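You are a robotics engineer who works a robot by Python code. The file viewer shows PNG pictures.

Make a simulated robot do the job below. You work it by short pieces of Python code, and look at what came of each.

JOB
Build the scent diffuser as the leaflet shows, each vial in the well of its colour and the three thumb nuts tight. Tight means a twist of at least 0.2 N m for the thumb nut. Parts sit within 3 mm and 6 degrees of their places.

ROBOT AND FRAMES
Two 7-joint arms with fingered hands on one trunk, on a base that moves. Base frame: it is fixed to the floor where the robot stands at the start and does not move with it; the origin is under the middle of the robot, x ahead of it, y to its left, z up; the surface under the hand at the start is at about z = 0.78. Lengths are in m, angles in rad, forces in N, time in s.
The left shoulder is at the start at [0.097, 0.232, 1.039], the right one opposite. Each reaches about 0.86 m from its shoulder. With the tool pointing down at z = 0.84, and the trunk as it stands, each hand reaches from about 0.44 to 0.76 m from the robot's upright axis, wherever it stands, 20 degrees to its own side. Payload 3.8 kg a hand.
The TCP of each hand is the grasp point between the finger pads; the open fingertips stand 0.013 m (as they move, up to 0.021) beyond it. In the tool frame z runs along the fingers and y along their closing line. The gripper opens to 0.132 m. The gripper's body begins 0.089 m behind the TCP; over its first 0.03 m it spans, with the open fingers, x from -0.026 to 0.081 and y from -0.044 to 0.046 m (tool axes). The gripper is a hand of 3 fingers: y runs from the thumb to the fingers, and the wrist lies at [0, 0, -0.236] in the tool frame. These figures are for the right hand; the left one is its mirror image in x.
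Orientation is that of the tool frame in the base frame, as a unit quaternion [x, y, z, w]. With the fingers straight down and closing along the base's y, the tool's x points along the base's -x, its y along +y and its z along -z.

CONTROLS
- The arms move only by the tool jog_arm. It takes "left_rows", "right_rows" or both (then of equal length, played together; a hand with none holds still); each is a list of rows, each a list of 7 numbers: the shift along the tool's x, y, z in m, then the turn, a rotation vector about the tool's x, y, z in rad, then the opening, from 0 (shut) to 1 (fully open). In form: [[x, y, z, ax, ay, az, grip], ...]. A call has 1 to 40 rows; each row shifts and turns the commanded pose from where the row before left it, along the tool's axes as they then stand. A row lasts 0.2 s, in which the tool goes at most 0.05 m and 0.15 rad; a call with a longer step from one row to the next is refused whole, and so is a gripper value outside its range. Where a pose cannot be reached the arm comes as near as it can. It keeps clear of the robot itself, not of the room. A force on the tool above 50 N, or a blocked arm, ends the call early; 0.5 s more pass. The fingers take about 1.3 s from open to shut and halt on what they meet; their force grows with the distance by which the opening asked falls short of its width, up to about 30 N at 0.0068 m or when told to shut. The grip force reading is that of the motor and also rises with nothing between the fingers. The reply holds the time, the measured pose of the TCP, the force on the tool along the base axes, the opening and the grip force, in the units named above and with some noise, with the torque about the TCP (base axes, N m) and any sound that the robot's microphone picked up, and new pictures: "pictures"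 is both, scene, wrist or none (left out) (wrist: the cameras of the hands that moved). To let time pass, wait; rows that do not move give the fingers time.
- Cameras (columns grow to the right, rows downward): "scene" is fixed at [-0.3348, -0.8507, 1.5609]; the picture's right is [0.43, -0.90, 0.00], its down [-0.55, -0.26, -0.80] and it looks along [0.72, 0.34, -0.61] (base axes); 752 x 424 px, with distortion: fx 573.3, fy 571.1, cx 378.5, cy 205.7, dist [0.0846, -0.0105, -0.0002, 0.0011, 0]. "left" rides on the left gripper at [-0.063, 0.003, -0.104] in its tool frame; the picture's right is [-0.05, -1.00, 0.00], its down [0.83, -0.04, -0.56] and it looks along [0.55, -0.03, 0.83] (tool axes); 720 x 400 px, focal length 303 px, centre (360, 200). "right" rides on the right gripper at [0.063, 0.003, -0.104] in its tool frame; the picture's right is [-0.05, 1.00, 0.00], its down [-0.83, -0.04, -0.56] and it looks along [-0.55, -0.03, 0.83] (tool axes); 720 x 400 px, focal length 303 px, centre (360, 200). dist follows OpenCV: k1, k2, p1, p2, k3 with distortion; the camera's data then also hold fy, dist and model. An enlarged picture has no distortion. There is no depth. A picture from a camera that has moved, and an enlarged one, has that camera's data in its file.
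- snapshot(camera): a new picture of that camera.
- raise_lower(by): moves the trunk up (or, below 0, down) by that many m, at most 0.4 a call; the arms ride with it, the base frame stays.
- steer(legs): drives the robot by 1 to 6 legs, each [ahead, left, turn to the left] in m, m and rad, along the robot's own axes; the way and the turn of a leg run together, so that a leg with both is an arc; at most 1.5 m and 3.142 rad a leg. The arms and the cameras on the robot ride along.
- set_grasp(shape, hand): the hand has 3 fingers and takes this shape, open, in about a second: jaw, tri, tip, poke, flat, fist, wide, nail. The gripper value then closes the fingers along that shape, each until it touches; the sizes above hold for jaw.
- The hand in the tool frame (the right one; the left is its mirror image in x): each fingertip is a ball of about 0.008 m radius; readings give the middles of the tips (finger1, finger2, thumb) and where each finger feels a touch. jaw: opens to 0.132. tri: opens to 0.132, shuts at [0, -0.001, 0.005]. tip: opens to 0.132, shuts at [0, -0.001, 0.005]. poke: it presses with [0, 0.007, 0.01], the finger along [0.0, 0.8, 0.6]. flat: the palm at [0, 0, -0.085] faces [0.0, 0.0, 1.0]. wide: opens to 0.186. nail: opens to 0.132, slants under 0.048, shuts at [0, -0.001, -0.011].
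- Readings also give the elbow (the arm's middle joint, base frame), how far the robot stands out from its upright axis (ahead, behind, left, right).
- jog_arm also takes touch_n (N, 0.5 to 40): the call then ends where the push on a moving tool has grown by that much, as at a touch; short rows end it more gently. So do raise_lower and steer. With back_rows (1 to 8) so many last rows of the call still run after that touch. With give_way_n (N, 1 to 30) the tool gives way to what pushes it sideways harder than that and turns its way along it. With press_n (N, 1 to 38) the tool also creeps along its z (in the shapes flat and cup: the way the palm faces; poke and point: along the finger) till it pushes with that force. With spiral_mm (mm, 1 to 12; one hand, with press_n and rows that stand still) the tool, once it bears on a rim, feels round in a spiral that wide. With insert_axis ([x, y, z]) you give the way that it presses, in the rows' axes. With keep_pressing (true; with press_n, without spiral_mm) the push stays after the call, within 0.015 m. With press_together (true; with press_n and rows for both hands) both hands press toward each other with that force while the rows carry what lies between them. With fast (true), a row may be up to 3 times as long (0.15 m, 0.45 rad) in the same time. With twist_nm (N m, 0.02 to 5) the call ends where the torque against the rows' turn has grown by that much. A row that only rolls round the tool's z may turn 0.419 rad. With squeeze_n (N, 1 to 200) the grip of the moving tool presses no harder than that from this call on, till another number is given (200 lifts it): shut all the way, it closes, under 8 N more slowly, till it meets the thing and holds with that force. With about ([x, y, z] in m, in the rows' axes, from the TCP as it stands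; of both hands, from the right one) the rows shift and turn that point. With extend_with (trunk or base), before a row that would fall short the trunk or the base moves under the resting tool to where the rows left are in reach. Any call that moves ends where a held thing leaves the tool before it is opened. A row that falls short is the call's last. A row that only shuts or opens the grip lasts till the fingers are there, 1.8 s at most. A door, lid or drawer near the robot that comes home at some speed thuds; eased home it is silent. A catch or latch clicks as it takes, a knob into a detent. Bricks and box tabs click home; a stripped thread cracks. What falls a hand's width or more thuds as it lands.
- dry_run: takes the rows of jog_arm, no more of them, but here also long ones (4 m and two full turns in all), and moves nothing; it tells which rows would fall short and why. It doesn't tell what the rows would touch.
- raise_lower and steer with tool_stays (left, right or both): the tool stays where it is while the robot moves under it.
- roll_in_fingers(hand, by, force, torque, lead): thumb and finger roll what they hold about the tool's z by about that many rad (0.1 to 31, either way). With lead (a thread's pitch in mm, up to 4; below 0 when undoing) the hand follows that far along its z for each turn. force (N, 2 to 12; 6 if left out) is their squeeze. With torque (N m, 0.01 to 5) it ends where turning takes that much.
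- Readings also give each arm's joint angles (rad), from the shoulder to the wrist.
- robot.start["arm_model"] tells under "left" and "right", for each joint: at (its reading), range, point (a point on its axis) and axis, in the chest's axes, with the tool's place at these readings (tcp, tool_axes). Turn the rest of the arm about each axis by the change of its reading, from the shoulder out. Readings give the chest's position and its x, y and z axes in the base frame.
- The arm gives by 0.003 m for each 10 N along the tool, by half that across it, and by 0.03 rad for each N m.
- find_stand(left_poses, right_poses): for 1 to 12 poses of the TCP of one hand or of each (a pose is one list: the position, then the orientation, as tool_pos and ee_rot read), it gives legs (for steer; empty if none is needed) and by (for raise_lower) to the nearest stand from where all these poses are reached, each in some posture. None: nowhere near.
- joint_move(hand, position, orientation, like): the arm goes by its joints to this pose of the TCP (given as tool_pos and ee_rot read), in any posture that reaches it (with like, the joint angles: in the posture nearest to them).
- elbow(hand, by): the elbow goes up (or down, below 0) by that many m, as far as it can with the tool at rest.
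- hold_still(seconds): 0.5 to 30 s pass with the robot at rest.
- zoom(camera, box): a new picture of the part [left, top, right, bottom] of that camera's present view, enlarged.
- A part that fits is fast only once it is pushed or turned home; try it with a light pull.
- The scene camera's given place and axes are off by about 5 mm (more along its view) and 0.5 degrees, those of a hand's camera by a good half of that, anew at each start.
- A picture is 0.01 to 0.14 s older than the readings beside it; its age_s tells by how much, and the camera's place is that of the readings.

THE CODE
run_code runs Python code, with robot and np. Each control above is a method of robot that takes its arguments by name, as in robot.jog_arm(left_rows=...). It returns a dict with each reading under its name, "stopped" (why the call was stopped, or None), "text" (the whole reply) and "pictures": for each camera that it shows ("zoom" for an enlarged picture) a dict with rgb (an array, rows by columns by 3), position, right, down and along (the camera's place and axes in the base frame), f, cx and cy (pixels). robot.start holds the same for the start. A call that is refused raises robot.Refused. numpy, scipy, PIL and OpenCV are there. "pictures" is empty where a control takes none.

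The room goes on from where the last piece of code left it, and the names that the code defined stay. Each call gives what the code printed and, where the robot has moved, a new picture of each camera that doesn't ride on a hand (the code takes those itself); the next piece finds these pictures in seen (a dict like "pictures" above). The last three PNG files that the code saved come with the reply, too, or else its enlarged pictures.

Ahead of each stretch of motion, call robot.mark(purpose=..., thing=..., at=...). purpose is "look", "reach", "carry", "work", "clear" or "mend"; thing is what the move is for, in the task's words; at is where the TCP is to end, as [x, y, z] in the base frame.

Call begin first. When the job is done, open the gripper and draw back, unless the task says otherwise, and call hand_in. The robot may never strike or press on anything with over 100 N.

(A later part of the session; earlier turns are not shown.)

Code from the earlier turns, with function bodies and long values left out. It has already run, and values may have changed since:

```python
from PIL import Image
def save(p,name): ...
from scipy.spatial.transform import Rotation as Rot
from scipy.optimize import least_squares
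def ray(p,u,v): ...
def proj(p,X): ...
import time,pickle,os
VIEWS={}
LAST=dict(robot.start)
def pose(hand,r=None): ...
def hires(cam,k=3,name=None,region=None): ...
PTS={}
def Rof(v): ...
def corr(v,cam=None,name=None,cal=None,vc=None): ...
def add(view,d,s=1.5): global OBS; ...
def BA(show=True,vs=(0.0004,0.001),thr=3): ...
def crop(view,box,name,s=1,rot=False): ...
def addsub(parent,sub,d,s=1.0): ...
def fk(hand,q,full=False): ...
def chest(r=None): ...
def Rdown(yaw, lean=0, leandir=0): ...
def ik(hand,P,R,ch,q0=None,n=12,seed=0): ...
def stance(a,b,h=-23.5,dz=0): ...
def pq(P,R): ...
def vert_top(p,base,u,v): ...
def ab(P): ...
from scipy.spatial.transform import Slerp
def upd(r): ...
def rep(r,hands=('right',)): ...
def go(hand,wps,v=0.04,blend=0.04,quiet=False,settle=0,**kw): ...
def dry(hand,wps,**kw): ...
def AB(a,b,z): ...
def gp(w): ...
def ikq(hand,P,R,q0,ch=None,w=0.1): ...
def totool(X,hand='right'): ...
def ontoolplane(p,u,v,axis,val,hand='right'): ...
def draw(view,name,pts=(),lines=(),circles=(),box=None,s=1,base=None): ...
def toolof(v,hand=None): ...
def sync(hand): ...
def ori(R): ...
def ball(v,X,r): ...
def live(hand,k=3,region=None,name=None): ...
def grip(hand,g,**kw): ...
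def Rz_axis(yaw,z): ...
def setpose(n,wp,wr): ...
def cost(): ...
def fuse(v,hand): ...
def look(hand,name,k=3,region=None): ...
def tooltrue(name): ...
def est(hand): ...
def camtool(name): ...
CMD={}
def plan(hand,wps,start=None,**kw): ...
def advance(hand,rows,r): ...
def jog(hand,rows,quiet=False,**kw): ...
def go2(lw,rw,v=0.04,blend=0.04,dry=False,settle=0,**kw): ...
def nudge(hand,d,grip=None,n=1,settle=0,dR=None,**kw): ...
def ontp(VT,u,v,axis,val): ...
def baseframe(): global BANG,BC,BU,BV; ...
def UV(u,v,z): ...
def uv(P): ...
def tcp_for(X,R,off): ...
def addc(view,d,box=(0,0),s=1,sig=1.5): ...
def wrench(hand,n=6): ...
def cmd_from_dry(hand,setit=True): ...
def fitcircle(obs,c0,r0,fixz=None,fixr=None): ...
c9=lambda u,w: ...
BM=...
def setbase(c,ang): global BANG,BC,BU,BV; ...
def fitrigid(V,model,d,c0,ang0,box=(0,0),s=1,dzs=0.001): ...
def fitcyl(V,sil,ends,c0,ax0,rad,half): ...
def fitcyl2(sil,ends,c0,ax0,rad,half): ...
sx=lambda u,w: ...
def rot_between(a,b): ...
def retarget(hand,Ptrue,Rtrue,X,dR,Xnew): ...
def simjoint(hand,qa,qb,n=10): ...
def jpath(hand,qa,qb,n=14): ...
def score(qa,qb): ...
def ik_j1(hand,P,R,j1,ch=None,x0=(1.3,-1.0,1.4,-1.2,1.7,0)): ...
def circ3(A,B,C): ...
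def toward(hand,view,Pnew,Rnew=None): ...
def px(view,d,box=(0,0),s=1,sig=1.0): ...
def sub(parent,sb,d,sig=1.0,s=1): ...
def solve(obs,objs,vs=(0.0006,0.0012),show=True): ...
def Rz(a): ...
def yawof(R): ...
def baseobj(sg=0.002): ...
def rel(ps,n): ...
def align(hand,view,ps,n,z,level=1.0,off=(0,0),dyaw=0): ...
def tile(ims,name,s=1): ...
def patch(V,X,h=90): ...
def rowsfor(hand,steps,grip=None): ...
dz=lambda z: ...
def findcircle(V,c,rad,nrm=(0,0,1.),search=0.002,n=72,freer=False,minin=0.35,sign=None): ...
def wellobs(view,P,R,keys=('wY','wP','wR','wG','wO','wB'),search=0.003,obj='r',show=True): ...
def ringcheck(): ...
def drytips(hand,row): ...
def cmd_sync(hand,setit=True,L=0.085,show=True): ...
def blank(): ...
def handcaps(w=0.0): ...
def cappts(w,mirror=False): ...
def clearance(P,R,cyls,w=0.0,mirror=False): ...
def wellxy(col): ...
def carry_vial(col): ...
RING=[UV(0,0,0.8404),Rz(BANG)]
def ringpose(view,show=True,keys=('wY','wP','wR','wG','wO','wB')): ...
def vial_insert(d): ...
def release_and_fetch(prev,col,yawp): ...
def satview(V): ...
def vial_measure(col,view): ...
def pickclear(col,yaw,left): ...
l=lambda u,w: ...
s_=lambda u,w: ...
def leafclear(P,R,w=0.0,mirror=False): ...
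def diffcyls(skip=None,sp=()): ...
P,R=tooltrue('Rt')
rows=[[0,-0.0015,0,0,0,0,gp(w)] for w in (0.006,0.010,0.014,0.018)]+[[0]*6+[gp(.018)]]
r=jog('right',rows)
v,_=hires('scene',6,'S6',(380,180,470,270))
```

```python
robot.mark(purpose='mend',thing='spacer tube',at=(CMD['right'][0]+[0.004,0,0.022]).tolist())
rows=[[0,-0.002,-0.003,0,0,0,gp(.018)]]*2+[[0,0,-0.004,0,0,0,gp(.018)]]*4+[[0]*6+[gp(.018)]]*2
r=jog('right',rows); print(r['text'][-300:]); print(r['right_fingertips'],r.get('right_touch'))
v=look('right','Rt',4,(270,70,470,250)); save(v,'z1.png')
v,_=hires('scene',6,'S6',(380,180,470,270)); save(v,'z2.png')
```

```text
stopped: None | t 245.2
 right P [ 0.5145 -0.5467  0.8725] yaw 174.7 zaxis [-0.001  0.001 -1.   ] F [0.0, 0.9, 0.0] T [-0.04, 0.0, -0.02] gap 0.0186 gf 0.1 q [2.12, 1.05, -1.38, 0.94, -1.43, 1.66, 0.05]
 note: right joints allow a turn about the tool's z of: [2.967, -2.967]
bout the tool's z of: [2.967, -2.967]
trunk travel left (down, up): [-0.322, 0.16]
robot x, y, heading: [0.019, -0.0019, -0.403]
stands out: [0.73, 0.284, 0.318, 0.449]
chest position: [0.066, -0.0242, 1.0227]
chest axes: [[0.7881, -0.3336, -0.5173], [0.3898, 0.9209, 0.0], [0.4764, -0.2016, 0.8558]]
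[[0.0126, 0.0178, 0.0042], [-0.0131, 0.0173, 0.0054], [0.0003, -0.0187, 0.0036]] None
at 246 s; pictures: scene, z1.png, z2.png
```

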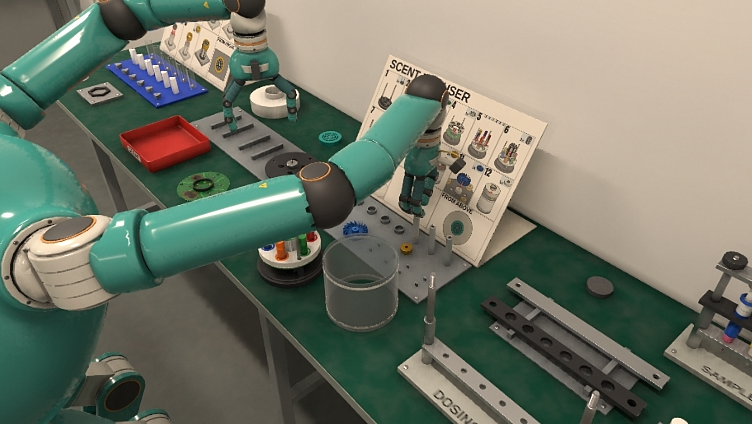

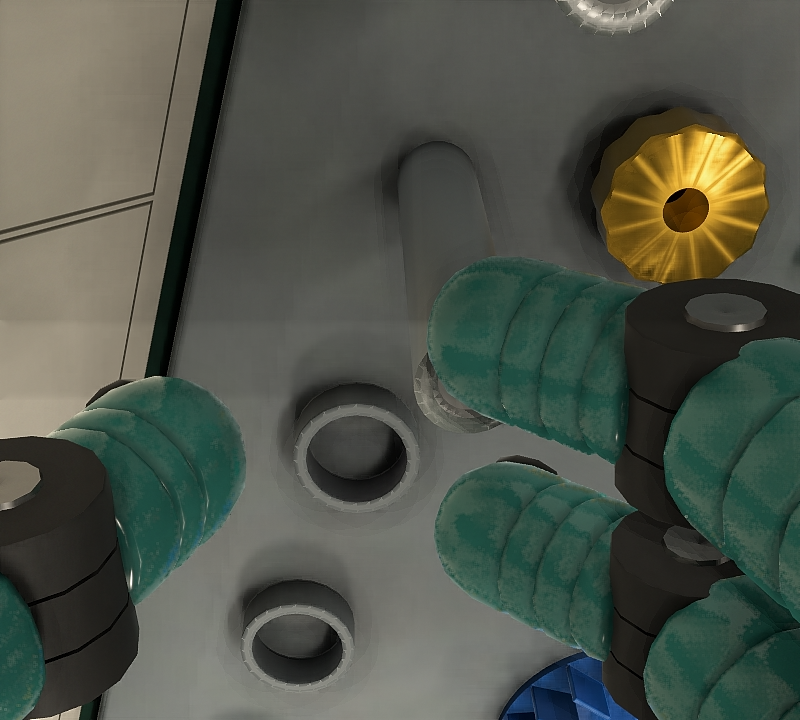

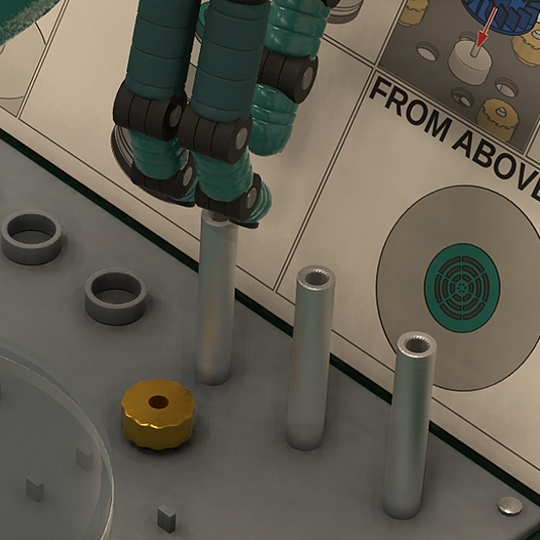

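```python
V=corr('Rt'); P,R=tooltrue('Rt')
f=findcircle(V,PTS['sp1'],0.0059,search=0.003,minin=0.2); print(None if f is None else (f[0]-PTS['sp1'],f[2]))
Vs=corr('S6')
for k in ('sp1','sp2','sp3'):
    g=findcircle(Vs,PTS[k],0.0059,search=0.003,minin=0.2); print(k,None if g is None else (g[0]-PTS[k],g[2]))
draw('Rt','z1.png',circles=[(PTS['sp1'],0.006),(PTS['sp1']-[0,0,0.0685],0.006)],box=(330,100,560,460),s=2.5)
print(P,CMD['right'][0])
```

```text
(array([ 0.0003, -0.0003,  0.    ]), np.float64(0.625))
sp1 (array([0.0018, 0.0011, 0.    ]), np.float64(0.3888888888888889))
sp2 (array([0.0009, 0.0006, 0.    ]), np.float64(0.7222222222222222))
sp3 (array([0.001 , 0.0001, 0.    ]), np.float64(0.7916666666666666))
[ 0.5142 -0.5466  0.8731] [ 0.5124 -0.5475  0.8733]
at 246 s; pictures: z1.png
```

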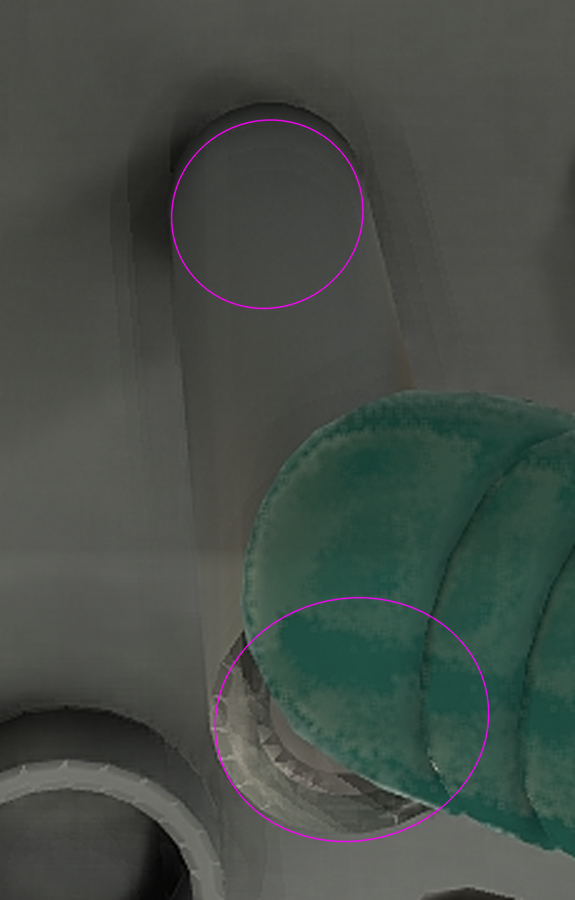

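```python
SOFF=np.array([0.0063,-0.0005,-0.004])
Rv=CMD['right'][1]; Pv=PTS['sp1']+[0.0002,-0.0005,0]-Rv.apply(SOFF)
Pv=Pv-0.6*(P-CMD['right'][0])*[1,1,0]
robot.mark(purpose='reach',thing='spacer tube',at=Pv.tolist())
r=go('right',[(np.array([Pv[0],Pv[1],0.872]),None,None,0.008),(Pv,None,None,0.007)],blend=0.004,settle=1)
def spacer_top(view='Rt',show=True):
    v=look('right',view,4,(270,70,470,250)); V=corr(view); P,R=tooltrue(view)
    c0=P+R.apply(SOFF); c0[2]=0.8548
    f=findcircle(V,c0,0.0059,search=0.003,minin=0.3); o=R.inv().apply(f[0]-P); print('top in tool',o,round(f[2],2),'tips',LAST['right_fingertips'])
    if show: save(v,'z1.png')
    return o
o=spacer_top()
```

```text
stopped: None | t 247.0
 right P [ 0.5002 -0.5391  0.8514] yaw 174.7 zaxis [-0.001  0.001 -1.   ] F [-0.9, 0.6, 0.1] T [-0.02, 0.03, 0.01] gap 0.0186 gf 0.0 q [2.07, 1.12, -1.38, 1.08, -1.43, 1.61, 0.12]
 note: right joints allow a turn about the tool's z of: [2.793, -3.142]
top in tool [ 0.0064  0.0001 -0.0029] 0.74 tips [[0.0122, 0.0173, 0.0048], [-0.0123, 0.0177, 0.0046], [0.0003, -0.0187, 0.0036]]
at 247 s; pictures: scene, z1.png
```

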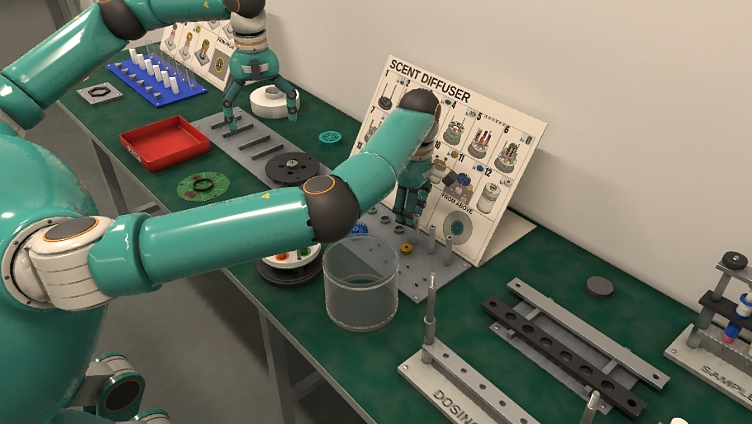

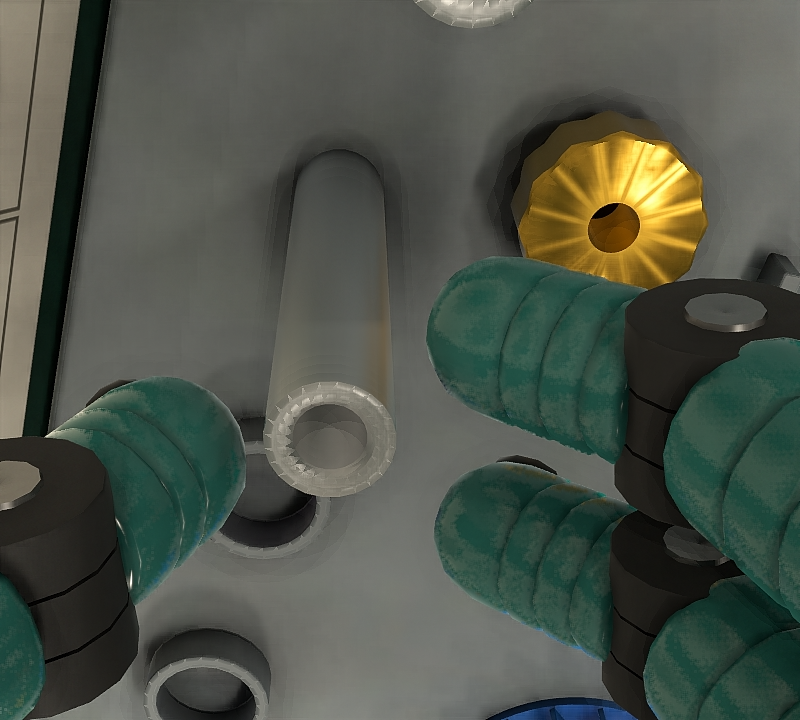

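```python
r=jog('right',[[0]*6+[gp(.005)]]*2,squeeze_n=6); print(r['right_fingertips'],r.get('right_touch'))
v=look('right','Rt',4,(270,70,470,250)); save(v,'z1.png')
```

```text
stopped: None | t 248.2
 right P [ 0.5001 -0.5393  0.8515] yaw 174.7 zaxis [-0.001  0.001 -1.   ] F [0.3, 0.4, 0.4] T [0.01, 0.0, -0.03] gap 0.0074 gf 6.5 q [2.07, 1.12, -1.38, 1.08, -1.43, 1.61, 0.12]
 note: right joints allow a turn about the tool's z of: [2.793, -3.142]
[[0.0116, 0.0126, 0.0055], [-0.0122, 0.0066, 0.003], [0.0003, -0.0113, 0.0028]] [[0.0083, 0.0074, 0.0048], None, [0.0037, -0.0037, 0.0045]]
at 248 s; pictures: scene, z1.png
```

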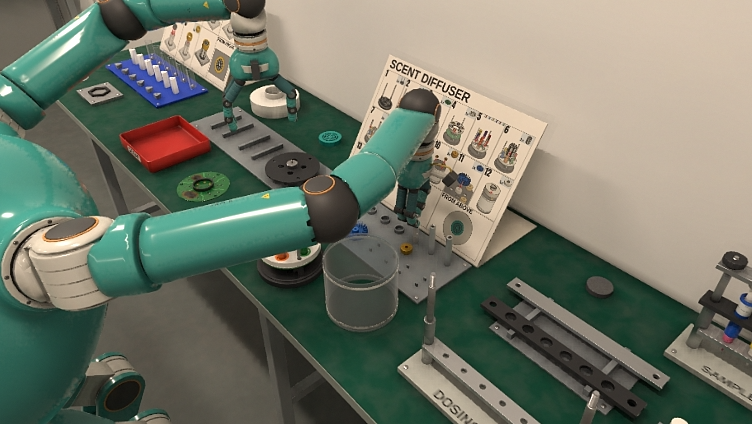

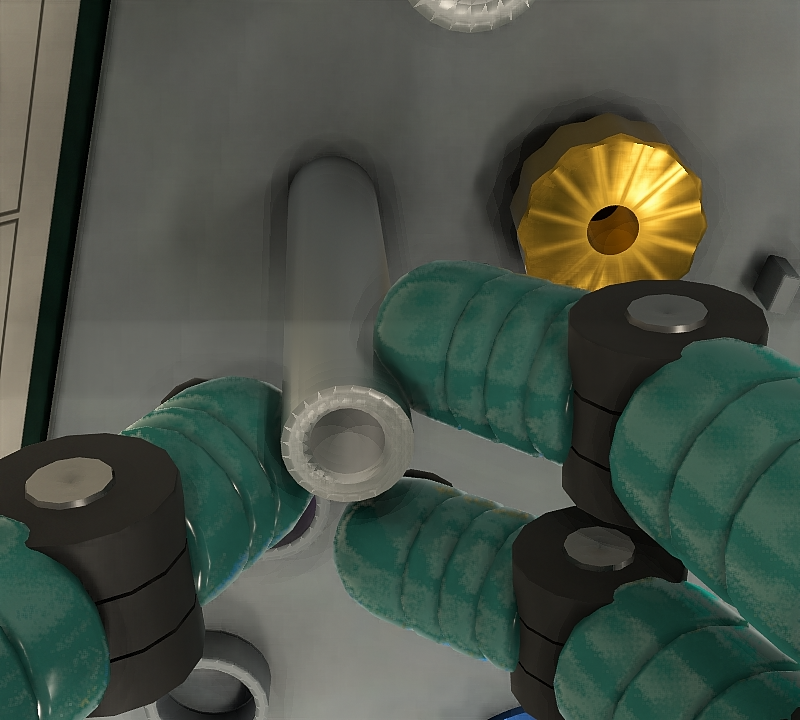

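```python
BC=np.array([0.3403,-0.3491,0]); setbase(BC,-17.5); print(BC,BANG)
ROD={k:UV(*BM['rod'+k]) for k in 'ABC'}
SBOT=np.array([0.0058,-0.001,0.0655])
def carry_spacer(k,yaw):
    Pc,Rc=CMD['right']; Rw=Rdown(yaw); Ph=ROD[k]+[0,0,0.007]-Rw.apply(SBOT)
    robot.mark(purpose='carry',thing='spacer tube',at=[float(Ph[0]),float(Ph[1]),0.905])
    mid=Pc*0.6+Ph*0.4; mid[2]=1.015; Rm=Slerp([0,1],Rot.concatenate([Rc,Rw]))(0.45)
    wps=[(Pc+[0,0,0.02],None,None,0.008),(Pc+[0,0,0.11],None,None),(mid,Rm,None),(np.array([Ph[0],Ph[1],1.017]),Rw,None),(Ph,None,None,0.006)]
    r=go('right',wps,v=0.035,blend=[0,0.06,0.04,0.008],settle=2); print(r['right_fingertips'],r.get('right_touch'))
carry_spacer('A',170)
v=look('right','R32',6,(300,80,420,210)); save(v,'z1.png')
v=look('left','L20',6,(280,230,440,380)); save(v,'z2.png')
```

```text
[ 0.3403 -0.3491  0.    ] -17.5
stopped: None | t 252.3
 right P [ 0.3399 -0.2905  1.0031] yaw 170.2 zaxis [ 0.004 -0.002 -1.   ] F [0.0, 0.0, -0.2] T [0.03, 0.01, -0.01] gap 0.0071 gf 5.7 q [2.45, 1.25, -1.24, 2.01, -1.03, 1.76, 1.15]
 note: right joints allow a turn about the tool's z of: [1.92, -4.189]
[[0.0116, 0.0126, 0.0055], [-0.0122, 0.0066, 0.003], [0.0003, -0.0113, 0.0028]] [[0.0088, 0.0076, 0.0049], None, [0.003, -0.0051, 0.0041]]
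at 252 s; pictures: scene, z1.png, z2.png
```

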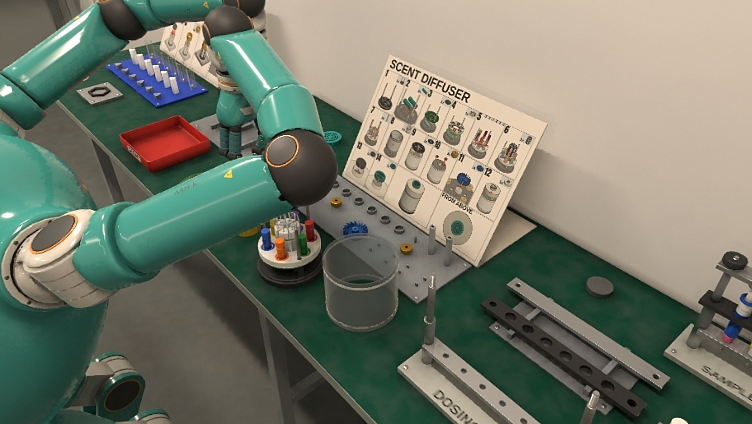

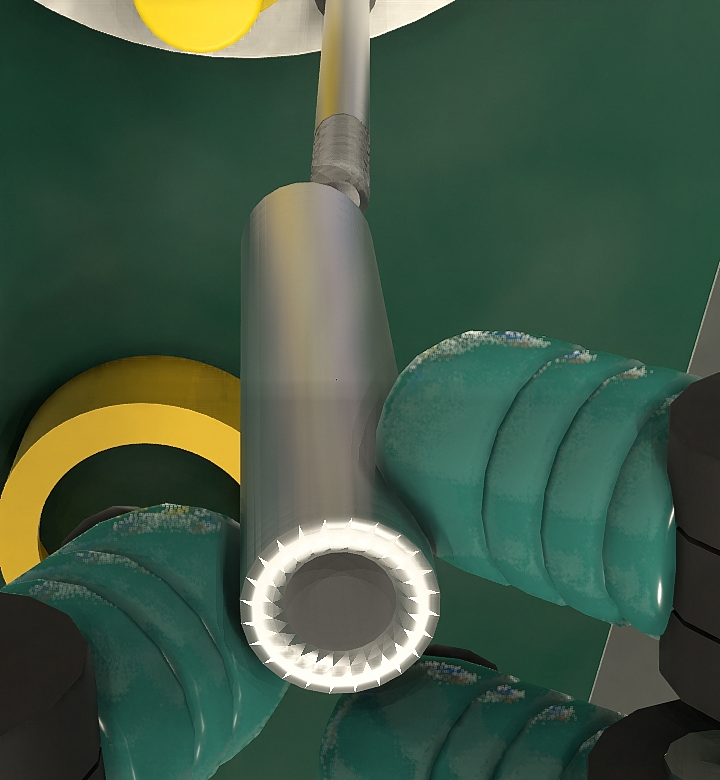

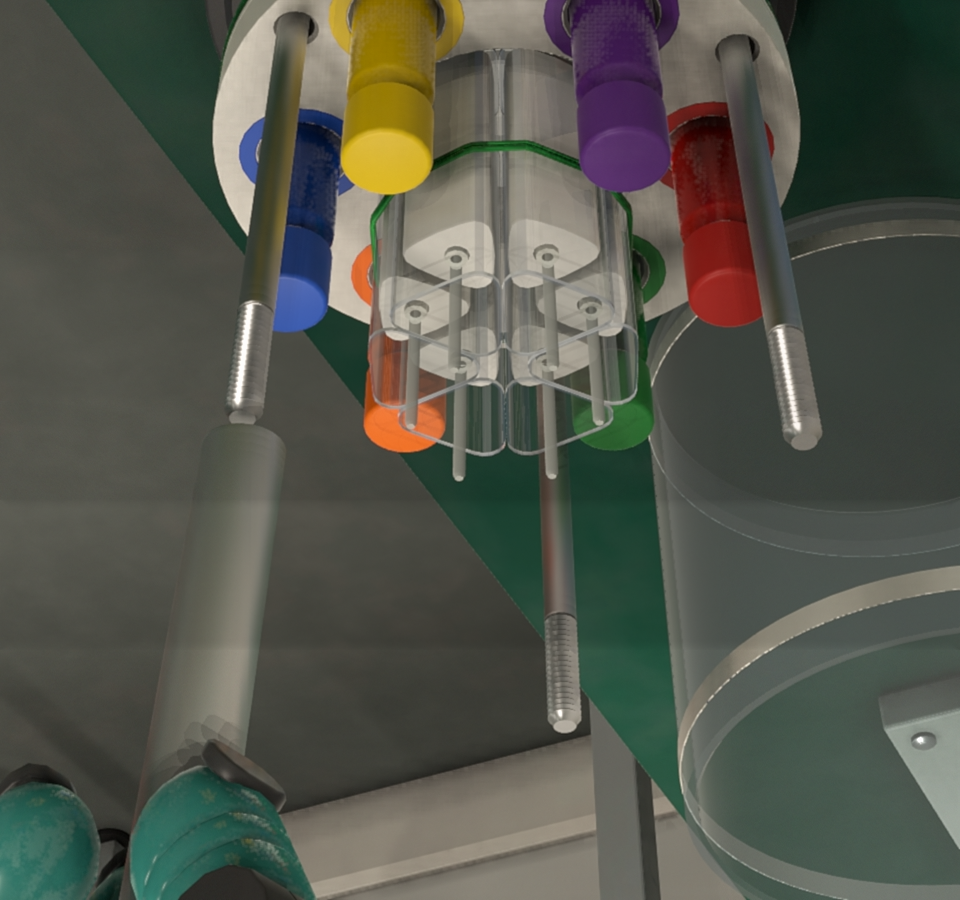

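```python
SL=0.0685
def fitspacer(rv,lv,k,rtip,ltips,rbot,lbot,rtop=None):
    obs=px(rv,{'b:rod'+k:rtip},sig=1.5)+px(lv,{'b:rod'+j:u for j,u in ltips.items()},sig=1.5)
    ps=solve(obs,{'b':baseobj(0.0007)}); B,RB=ps['b']; tipk=B+RB.apply(BM['rod'+k])
    Vr,Vl=corr(rv),corr(lv); P,R=tooltrue(rv)
    ft=findcircle(Vr,P+R.apply([0.006,0.0015,-0.003]),0.006,search=0.003,minin=0.3); ut=proj(Vr,ft[0])[0]
    def circ_res(V,pts,c,ax):
        out=[]
        for u in pts:
            o,d=ray(V,*u); t=((c-o)@ax)/(d@ax); out.append((np.linalg.norm(o+t*d-c)-0.006)/1.5e-4)
        return out
    def res(x):
        Bt=x[:3]; ax=np.array([x[3],x[4],1.]); ax/=np.linalg.norm(ax); T=Bt+SL*ax
        return np.concatenate([circ_res(Vr,rbot,Bt,ax),circ_res(Vl,lbot,Bt,ax),(proj(Vr,T)[0]-ut)/2,[(R.inv().apply(T-P)[2]+0.003)/0.0007]])
    s=least_squares(res,[*(P+R.apply(SBOT)),0,0],x_scale=[1e-3]*3+[1e-2]*2); Bt=s.x[:3]; ax=np.array([s.x[3],s.x[4],1.]); ax/=np.linalg.norm(ax)
    print('foot-tip',((Bt-tipk)*1000).round(2),'tilt',np.degrees(ax[:2]).round(2),'foot in tool',R.inv().apply(Bt-P),'top',R.inv().apply(Bt+SL*ax-P),s.fun.round(1))
    ims=[]
    for V,nm in ((Vr,'a.png'),(Vl,'b.png')):
        u,w=proj(V,Bt)[0].astype(int); draw(V,nm,circles=[(Bt,.006,ax),(tipk,.0021),(Bt+SL*ax,.006,ax)],box=(max(u-100,0),max(w-100,0),max(u-100,0)+200,max(w-100,0)+200),s=3); ims.append(np.array(Image.open(nm))); os.remove(nm)
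    hh=min(i.shape[0] for i in ims); Image.fromarray(np.hstack([i[:hh] for i in ims])).save('z1.png')
    return Bt,ax,tipk
import os
Bt,ax,tipk=fitspacer('R32','L20','A',(340,197),{'A':(243,419),'B':(804,440),'C':(565,725)},[(308,182),(250,213),(364,215),(275,190)],[(243,423),(205,438),(284,443),(220,426),(268,429)])
```

```text
rms 0.43 [] {'L20': [-0.0, 0.0, -0.2, 0.0, -0.2, -0.0], 'R32': [0.1, 0.1, 0.0, 0.0, -0.0, -0.0]}
foot-tip [3.47 1.29 7.98] tilt [-3.06  0.52] foot in tool [ 0.0051 -0.0022  0.067 ] top [ 0.0051  0.0013 -0.0014] [-0.3  0.5  0.7 -0.2 -0.2  0.3  0.4  0.1  0.3 -0.   0.   2.3]
at 252 s; pictures: z1.png
```

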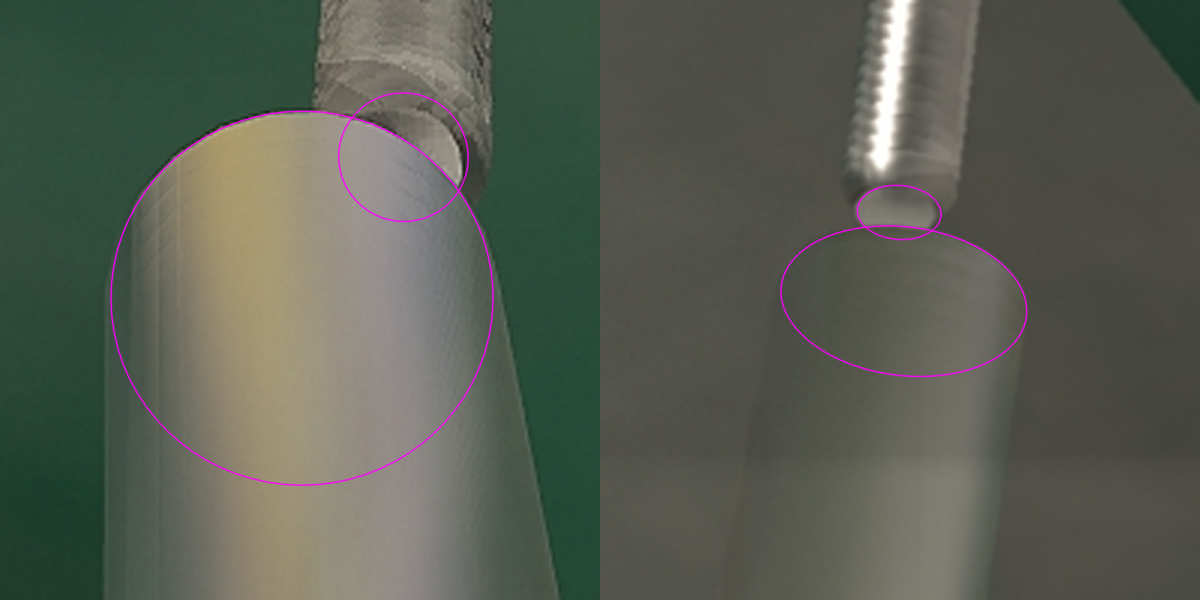

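```python
def aim_spacer(rv,Bt,ax,tipk,h=0.003):
    P,R=tooltrue(rv); dR=rot_between(ax,np.array([0,0,1.])); 
    if not isinstance(dR,Rot): dR=Rot.from_rotvec(dR)
    Pn,Rn=retarget('right',P,R,Bt,dR,tipk+[0,0,h]); return Pn,Rn
Pn,Rn=aim_spacer('R32',Bt,ax,tipk); print(Pn-CMD['right'][0],ori(Rn))
r=go('right',[(Pn,Rn,None,0.004)],settle=2)
v=look('right','R33',6,(300,80,420,210)); save(v,'z1.png')
v=look('left','L21',6,(280,230,440,380)); save(v,'z2.png')
```

```text
[ 0.0001 -0.0019 -0.0049] yaw 170.00 z [-0.0534  0.0091 -0.9985]
stopped: None | t 253.4
 right P [ 0.3394 -0.2926  0.9974] yaw 169.9 zaxis [-0.052  0.009 -0.999] F [-0.1, 0.2, -0.5] T [0.02, 0.0, 0.01] gap 0.007 gf 5.3 q [2.43, 1.23, -1.25, 1.97, -1.01, 1.78, 1.13]
 note: right joints allow a turn about the tool's z of: [2.094, -4.189]
at 253 s; pictures: scene, z1.png, z2.png
```

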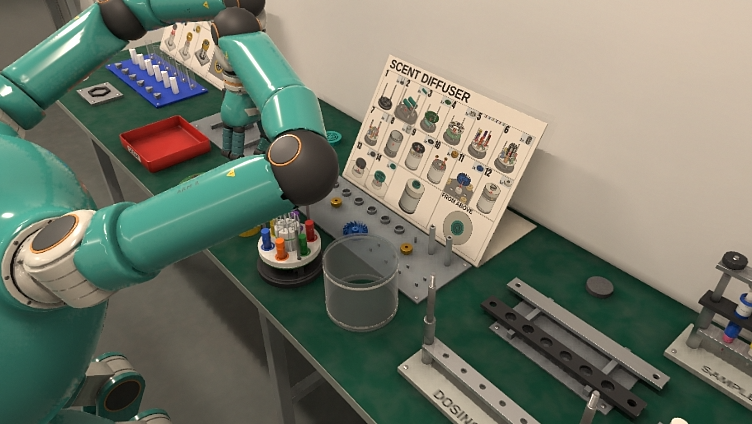

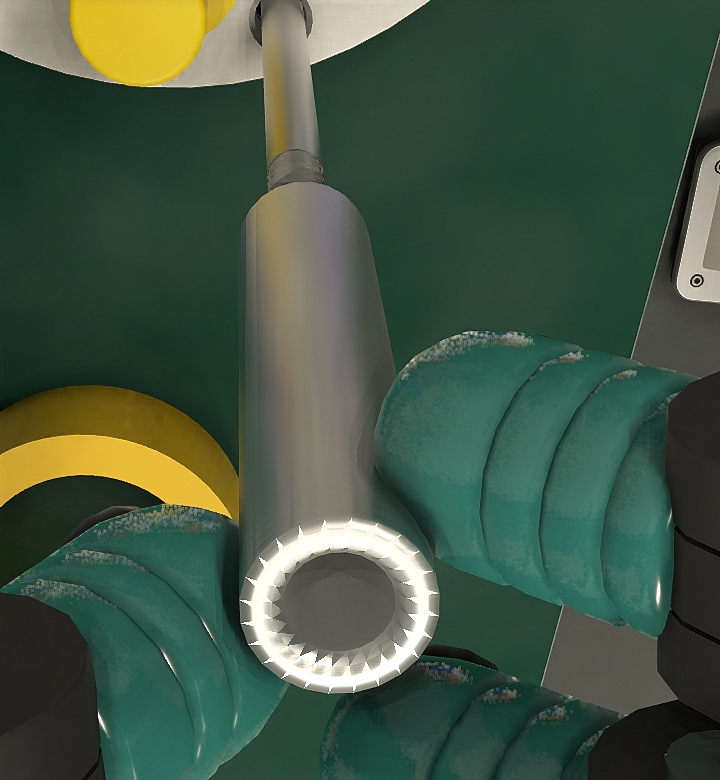

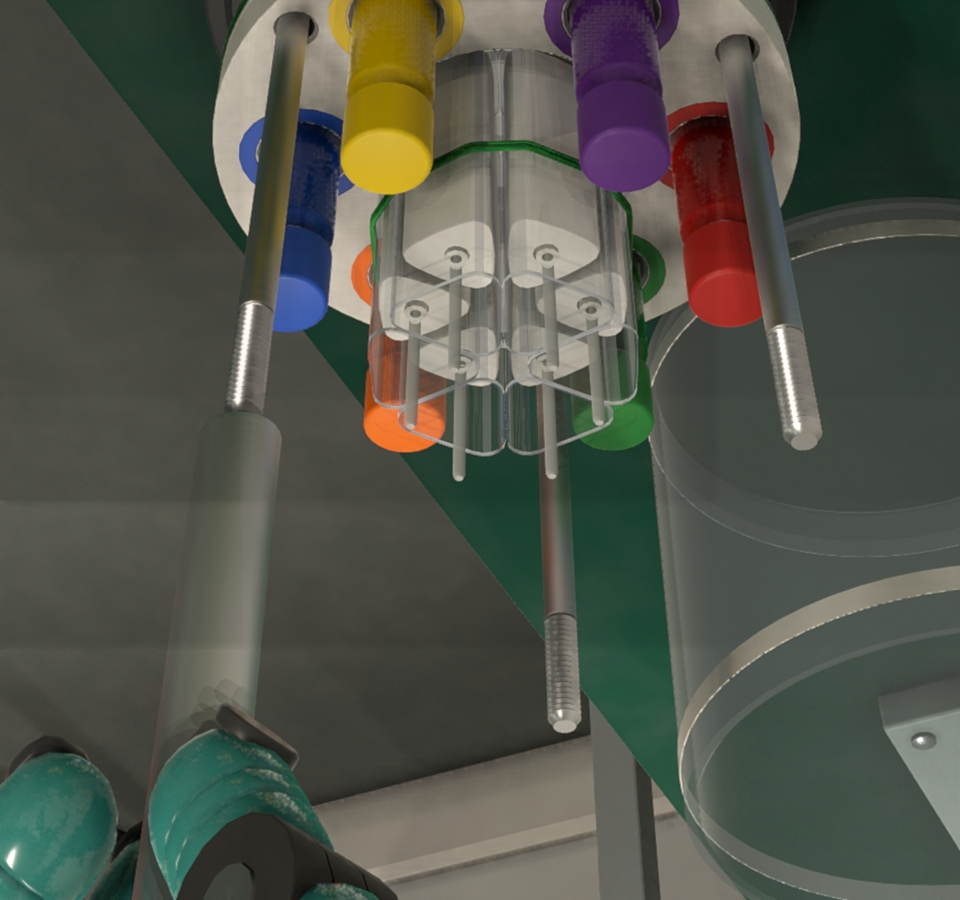

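```python
def spacer_down(d):
    z=est('right')[0][2]
    r=jog('right',rowsfor('right',[np.array([d[0],d[1],-0.0005]),dz(-0.001),dz(-0.0015),dz(-0.002),dz(-0.002),dz(-0.003),dz(-0.004)]+[dz(-0.005)]*14+[dz(-0.003)]*2+[dz(-0.002)]*3),touch_n=2.5)
    print('went',z-est('right')[0][2],r.get('right_touch')); return r
Rr=CMD['right'][1]
r=spacer_down(Rr.apply([0,-0.0006,0]))
v=look('right','R33',5,(280,70,440,230)); save(v,'z1.png')
v=look('left','L21',6,(280,210,440,360)); save(v,'z2.png')
```

```text
stopped: stopped in row 26 (right hand): the force on the tool changed by as much as was asked; the commanded pose now lies on the row's line, as far along as the tool got | t 259.4
 right P [ 0.3397 -0.2908  0.9051] yaw 170.0 zaxis [-0.052  0.009 -0.999] F [0.3, 0.1, 1.2] T [-0.04, -0.01, 0.0] gap 0.0059 gf 4.0 q [2.27, 1.24, -1.33, 2.12, -1.18, 1.6, 1.17]
 note: right joints allow a turn about the tool's z of: [1.92, -4.189] / stopped in row 26 (right hand): the force on the tool changed by as much as was asked; the commanded pose now lies on the row's line, as far along as the tool got
went 0.0932029534016594 [[0.0081, 0.0054, 0.0054], None, [0.0039, -0.0045, 0.0029]]
at 259 s; pictures: scene, z1.png, z2.png
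```

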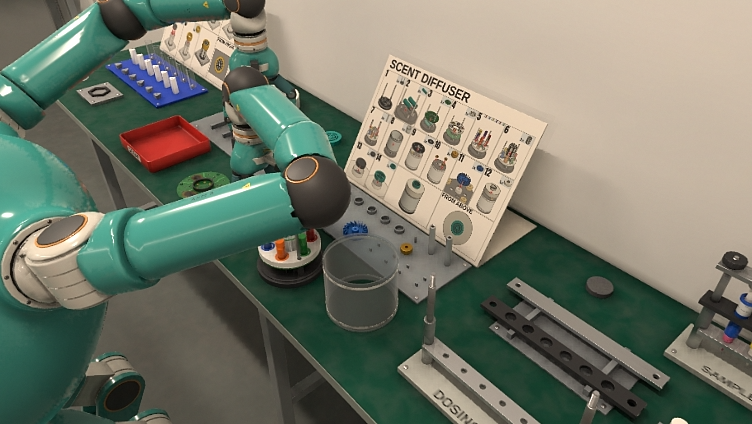

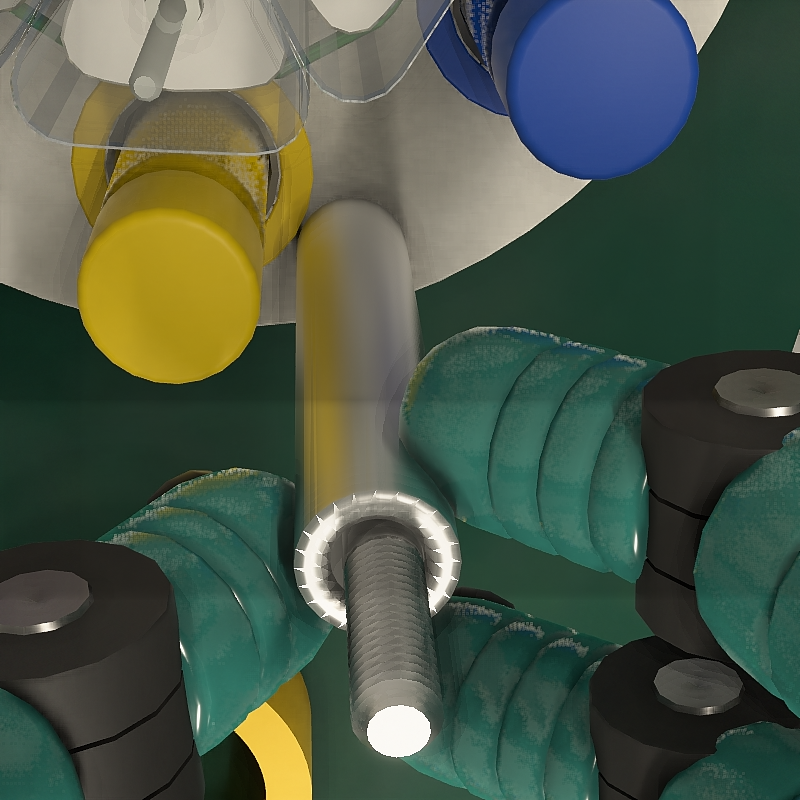

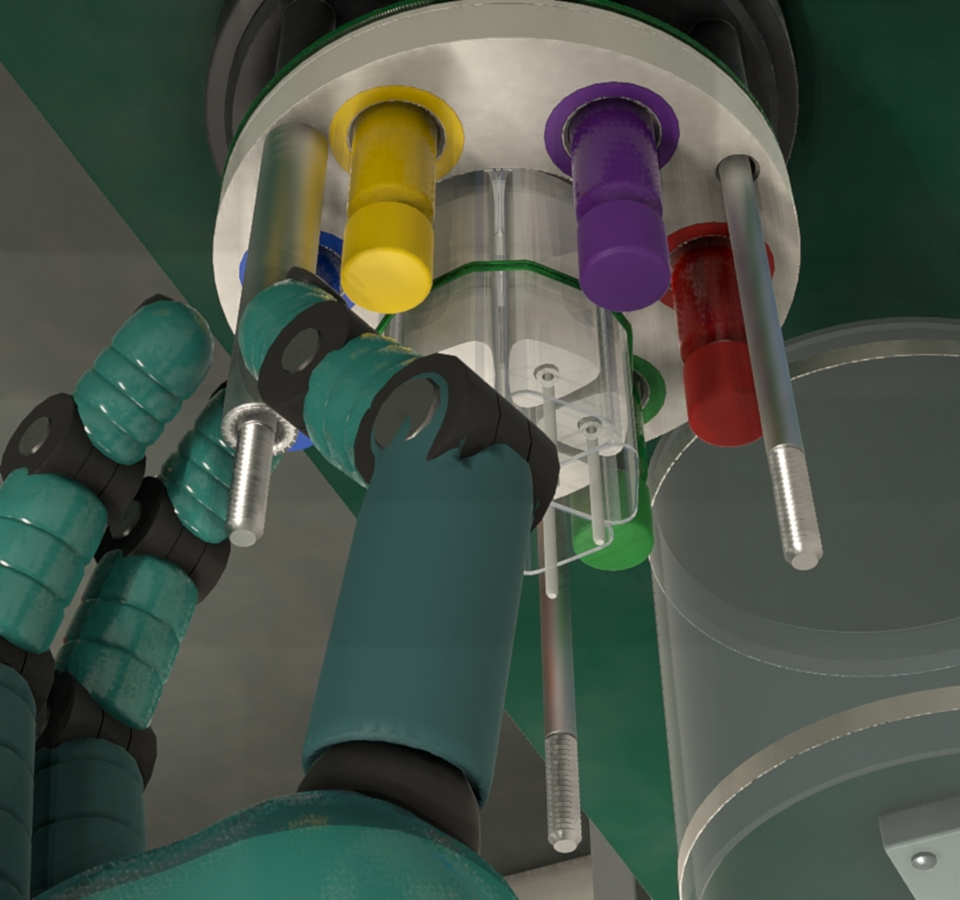

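```python
def release_fetch_spacer(key,yawp,others):
    cmd_sync('right',show=False); Pc,Rc=CMD['right']
    Rv=Rdown(yawp); Pv=PTS[key]+[0,-0.0005,0]-Rv.apply(SOFF)
    if others: print('clear',clearance(Pv,Rv,[(*PTS[k][:2],0.8548,0.006) for k in others],0.002))
    print('leaflet',leafclear(Pv,Rv,0.002))
    robot.mark(purpose='clear',thing='spacer tube',at=[float(Pc[0]),float(Pc[1]),0.965])
    jog('right',[[0]*6+[gp(.018)]],quiet=True)
    robot.mark(purpose='reach',thing='spacer tube',at=Pv.tolist())
    mid=Pc*0.5+Pv*0.5; mid[2]=0.975; Rm=Slerp([0,1],Rot.concatenate([Rc,Rv]))(0.6)
    wps=[(Pc+[0,0,0.015],None,None,0.012),(np.array([Pc[0],Pc[1],0.978]),None,None),(mid,Rm,gp(.021)),(Pv+[0,0,0.075],Rv,None),(Pv+[0,0,0.018],None,None,0.02),(Pv,None,gp(.019),0.005)]
    r=go('right',wps,v=0.04,blend=[0,0.02,0.05,0.04,0],settle=2,quiet=True)
    if r['stopped']: rep(r); return False
    o=spacer_top(show=False); e=o-SOFF; e[2]=0
    if np.linalg.norm(e)>0.003: save(VIEWS['Rt'],'z1.png'); return False
    pre=[[float(e[0]),float(e[1]),0,0,0,0,gp(.015)]] if np.linalg.norm(e)>0.0008 else []
    r=jog('right',pre+[[0]*6+[gp(.005)]]*2,squeeze_n=6,quiet=True); print('grip',r['right_finger_gap'],r['right_finger_force'],r['right_fingertips'],r.get('right_touch'))
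    v=look('right','Rt',4,(270,70,470,250)); save(v,'z1.png')
    return r['right_finger_force']>3
ok=release_fetch_spacer('sp2',162,['sp3'])
```

```text
clear 0.024884277606281473
leaflet 0.040456740381743
top in tool [ 0.006   0.0008 -0.0043] 0.76 tips [[0.0126, 0.0171, 0.0053], [-0.0121, 0.0186, 0.0054], [-0.0002, -0.0179, 0.0045]]
grip 0.0059 6.1 [[0.0123, 0.0114, 0.005], [-0.0123, 0.0071, 0.0029], [0.0007, -0.0102, 0.0033]] [[0.0095, 0.0058, 0.0044], None, [0.0029, -0.0045, 0.0046]]
at 267 s; pictures: scene, z1.png
```

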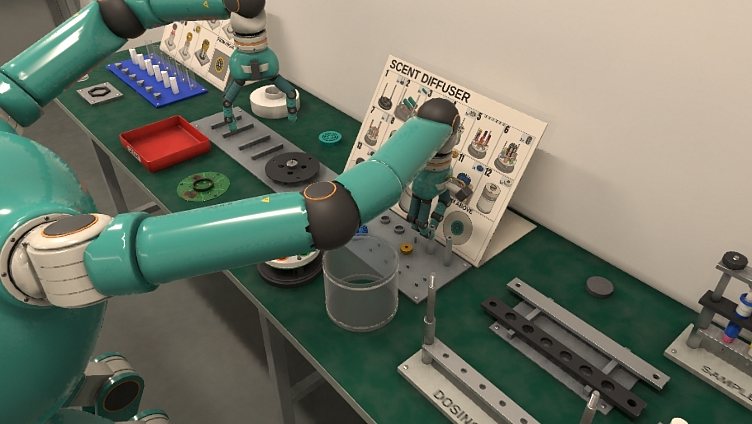

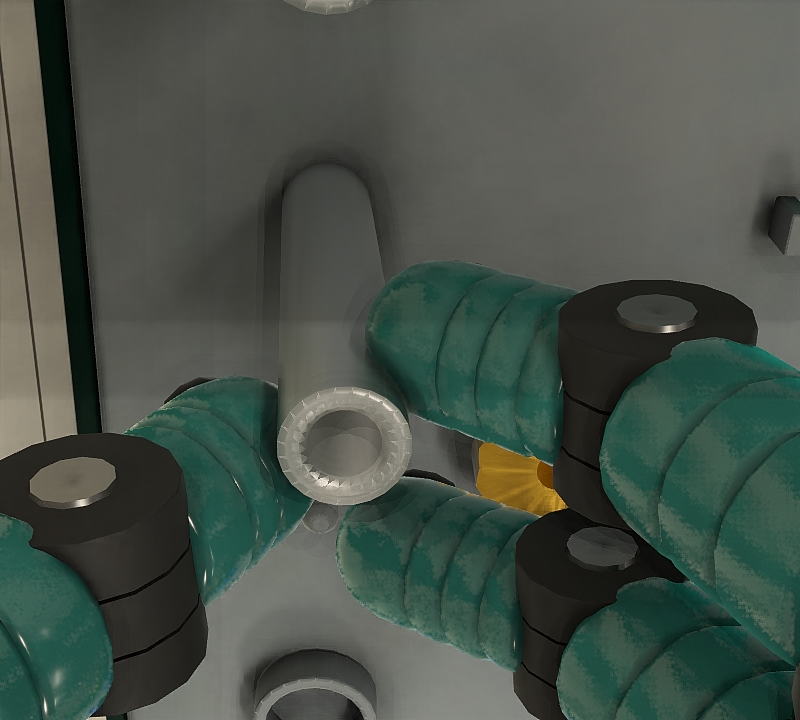

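```python
SBOT=np.array([0.0051,-0.0022,0.066]); SAX=np.array([0,-0.0035,0.0684]); SAX/=np.linalg.norm(SAX)
def carry_spacer(k,yaw):
    Pc,Rc=CMD['right']; Rw=Rdown(yaw); dR=rot_between(Rw.apply(SAX),np.array([0,0,-1.])); dR=dR if isinstance(dR,Rot) else Rot.from_rotvec(dR); Rw=dR*Rw
    Ph=ROD[k]+[0,0,0.008]-Rw.apply(SBOT)
    robot.mark(purpose='carry',thing='spacer tube',at=[float(Ph[0]),float(Ph[1]),0.905])
    mid=Pc*0.6+Ph*0.4; mid[2]=1.015; Rm=Slerp([0,1],Rot.concatenate([Rc,Rw]))(0.45)
    wps=[(Pc+[0,0,0.02],None,None,0.008),(Pc+[0,0,0.11],None,None),(mid,Rm,None),(np.array([Ph[0],Ph[1],1.017]),Rw,None),(Ph,None,None,0.005)]
    r=go('right',wps,v=0.035,blend=[0,0.06,0.04,0.008],settle=2); print(r['right_fingertips'],r.get('right_touch'))
carry_spacer('C',165)
v=look('right','R32',6,(300,80,420,210)); save(v,'z1.png')
v=look('left','L20',6,(280,250,440,400)); save(v,'z2.png')
```

```text
stopped: None | t 270.8
 right P [ 0.31   -0.3855  1.0038] yaw 164.9 zaxis [-0.048  0.014 -0.999] F [-0.5, 0.2, -0.2] T [-0.04, 0.03, 0.02] gap 0.0044 gf 1.1 q [2.38, 1.5, -1.27, 1.99, -1.03, 1.84, 0.96]
 note: right joints allow a turn about the tool's z of: [2.094, -4.014]
[[0.0123, 0.0114, 0.005], [-0.0115, 0.0096, 0.0047], [-0.0001, -0.012, 0.0039]] [[0.0092, 0.0054, 0.0046], None, [0.0035, -0.0044, 0.0052]]
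at 271 s; pictures: scene, z1.png, z2.png
```

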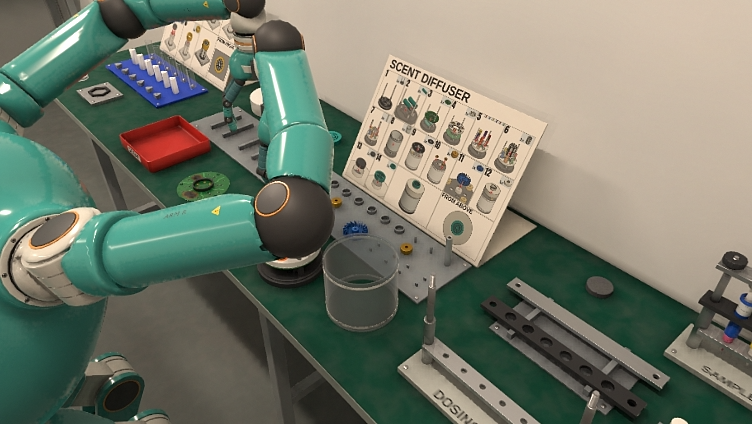

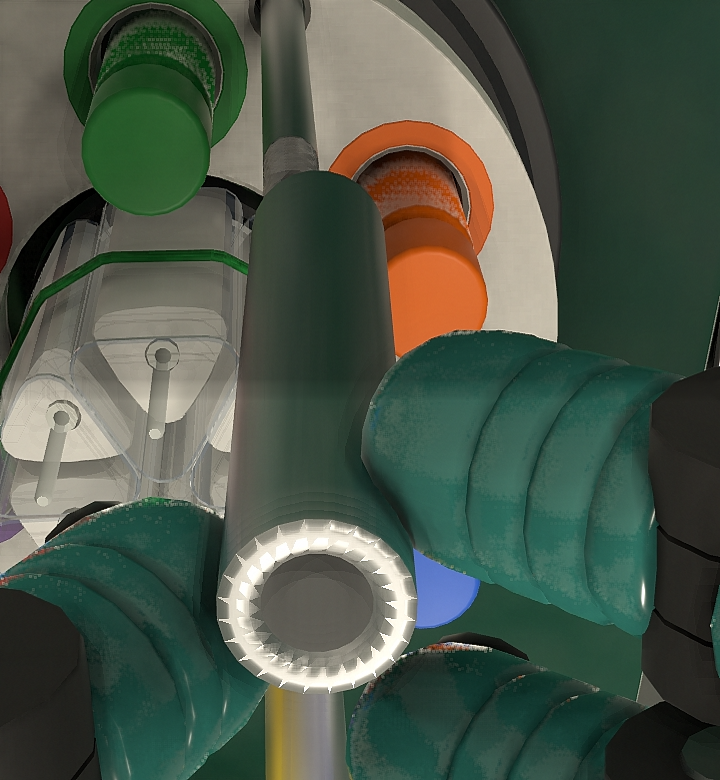

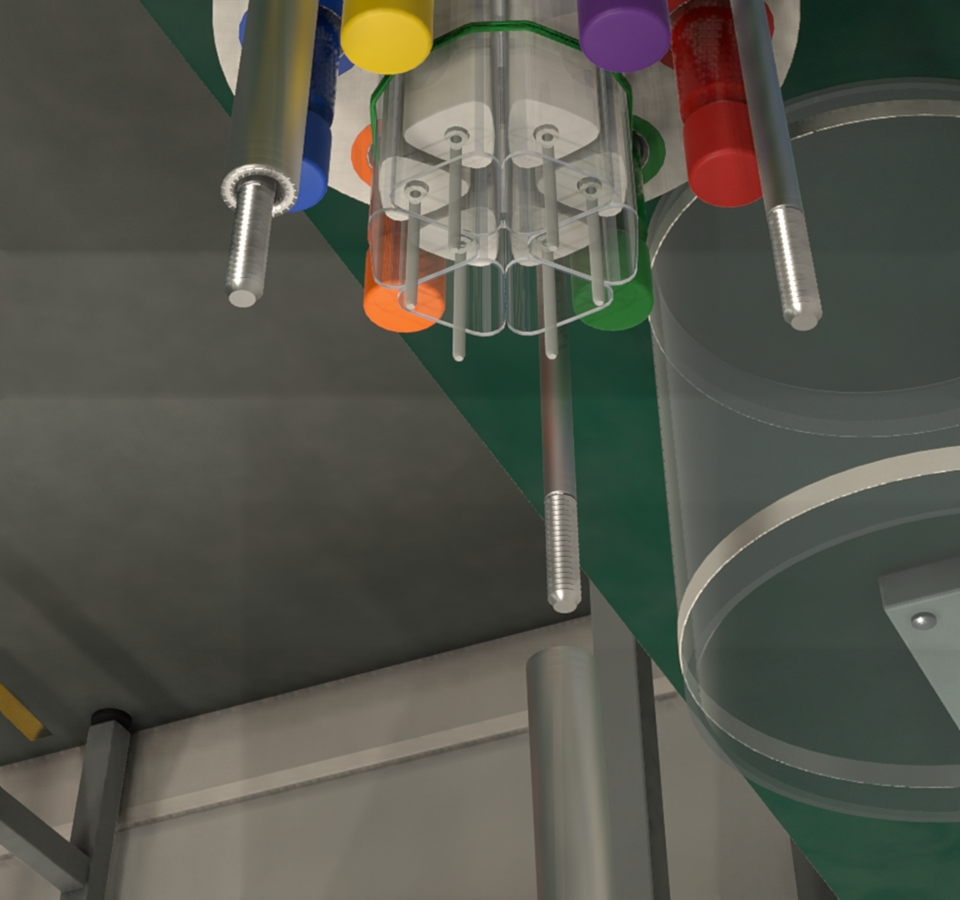

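```python
def fitspacer2(rv,lv,k,rline,ltips,rbot,lbot):
    """rline: two pixels on the rod's centre line in the right view"""
    obs=px(lv,{'b:rod'+j:u for j,u in ltips.items()},sig=1.5)+wellobs(rv,*RING,obj='b',show=False)
    V=corr(rv); u=proj(V,ROD[k])[0]; (x0,y0),(x1,y1)=rline; ux=x0+(x1-x0)*(u[1]-y0)/(y1-y0); print('rod tip px',u,ux)
    return fitspacer(rv,lv,k,(ux,u[1]),ltips,rbot,lbot)
Bt,ax,tipk=fitspacer2('R32','L20','C',[(284,30),(292,150)],{'A':(243,299),'B':(804,321),'C':(565,606)},[(318,170),(260,203),(376,203),(285,178),(352,179)],[(560,646),(528,663),(592,657),(542,650),(578,649)])
```

```text
rod tip px [295.551  223.6272] 296.90848052087136
rms 0.31 [] {'L20': [0.0, 0.0, -0.2, 0.0, -0.2, -0.0], 'R32': [0.0, -0.0, -0.0, -0.0, -0.0, -0.0]}
foot-tip [-2.63 -1.19  9.17] tilt [ 2.41 -0.19] foot in tool [ 0.0064 -0.0006  0.0658] top [ 0.0059 -0.     -0.0027] [ 0.1  2.5 -0.9  1.5 -0.5  1.   0.6 -2.3  1.6 -2.2  0.2  0.2  0.4]
at 271 s; pictures: z1.png
```

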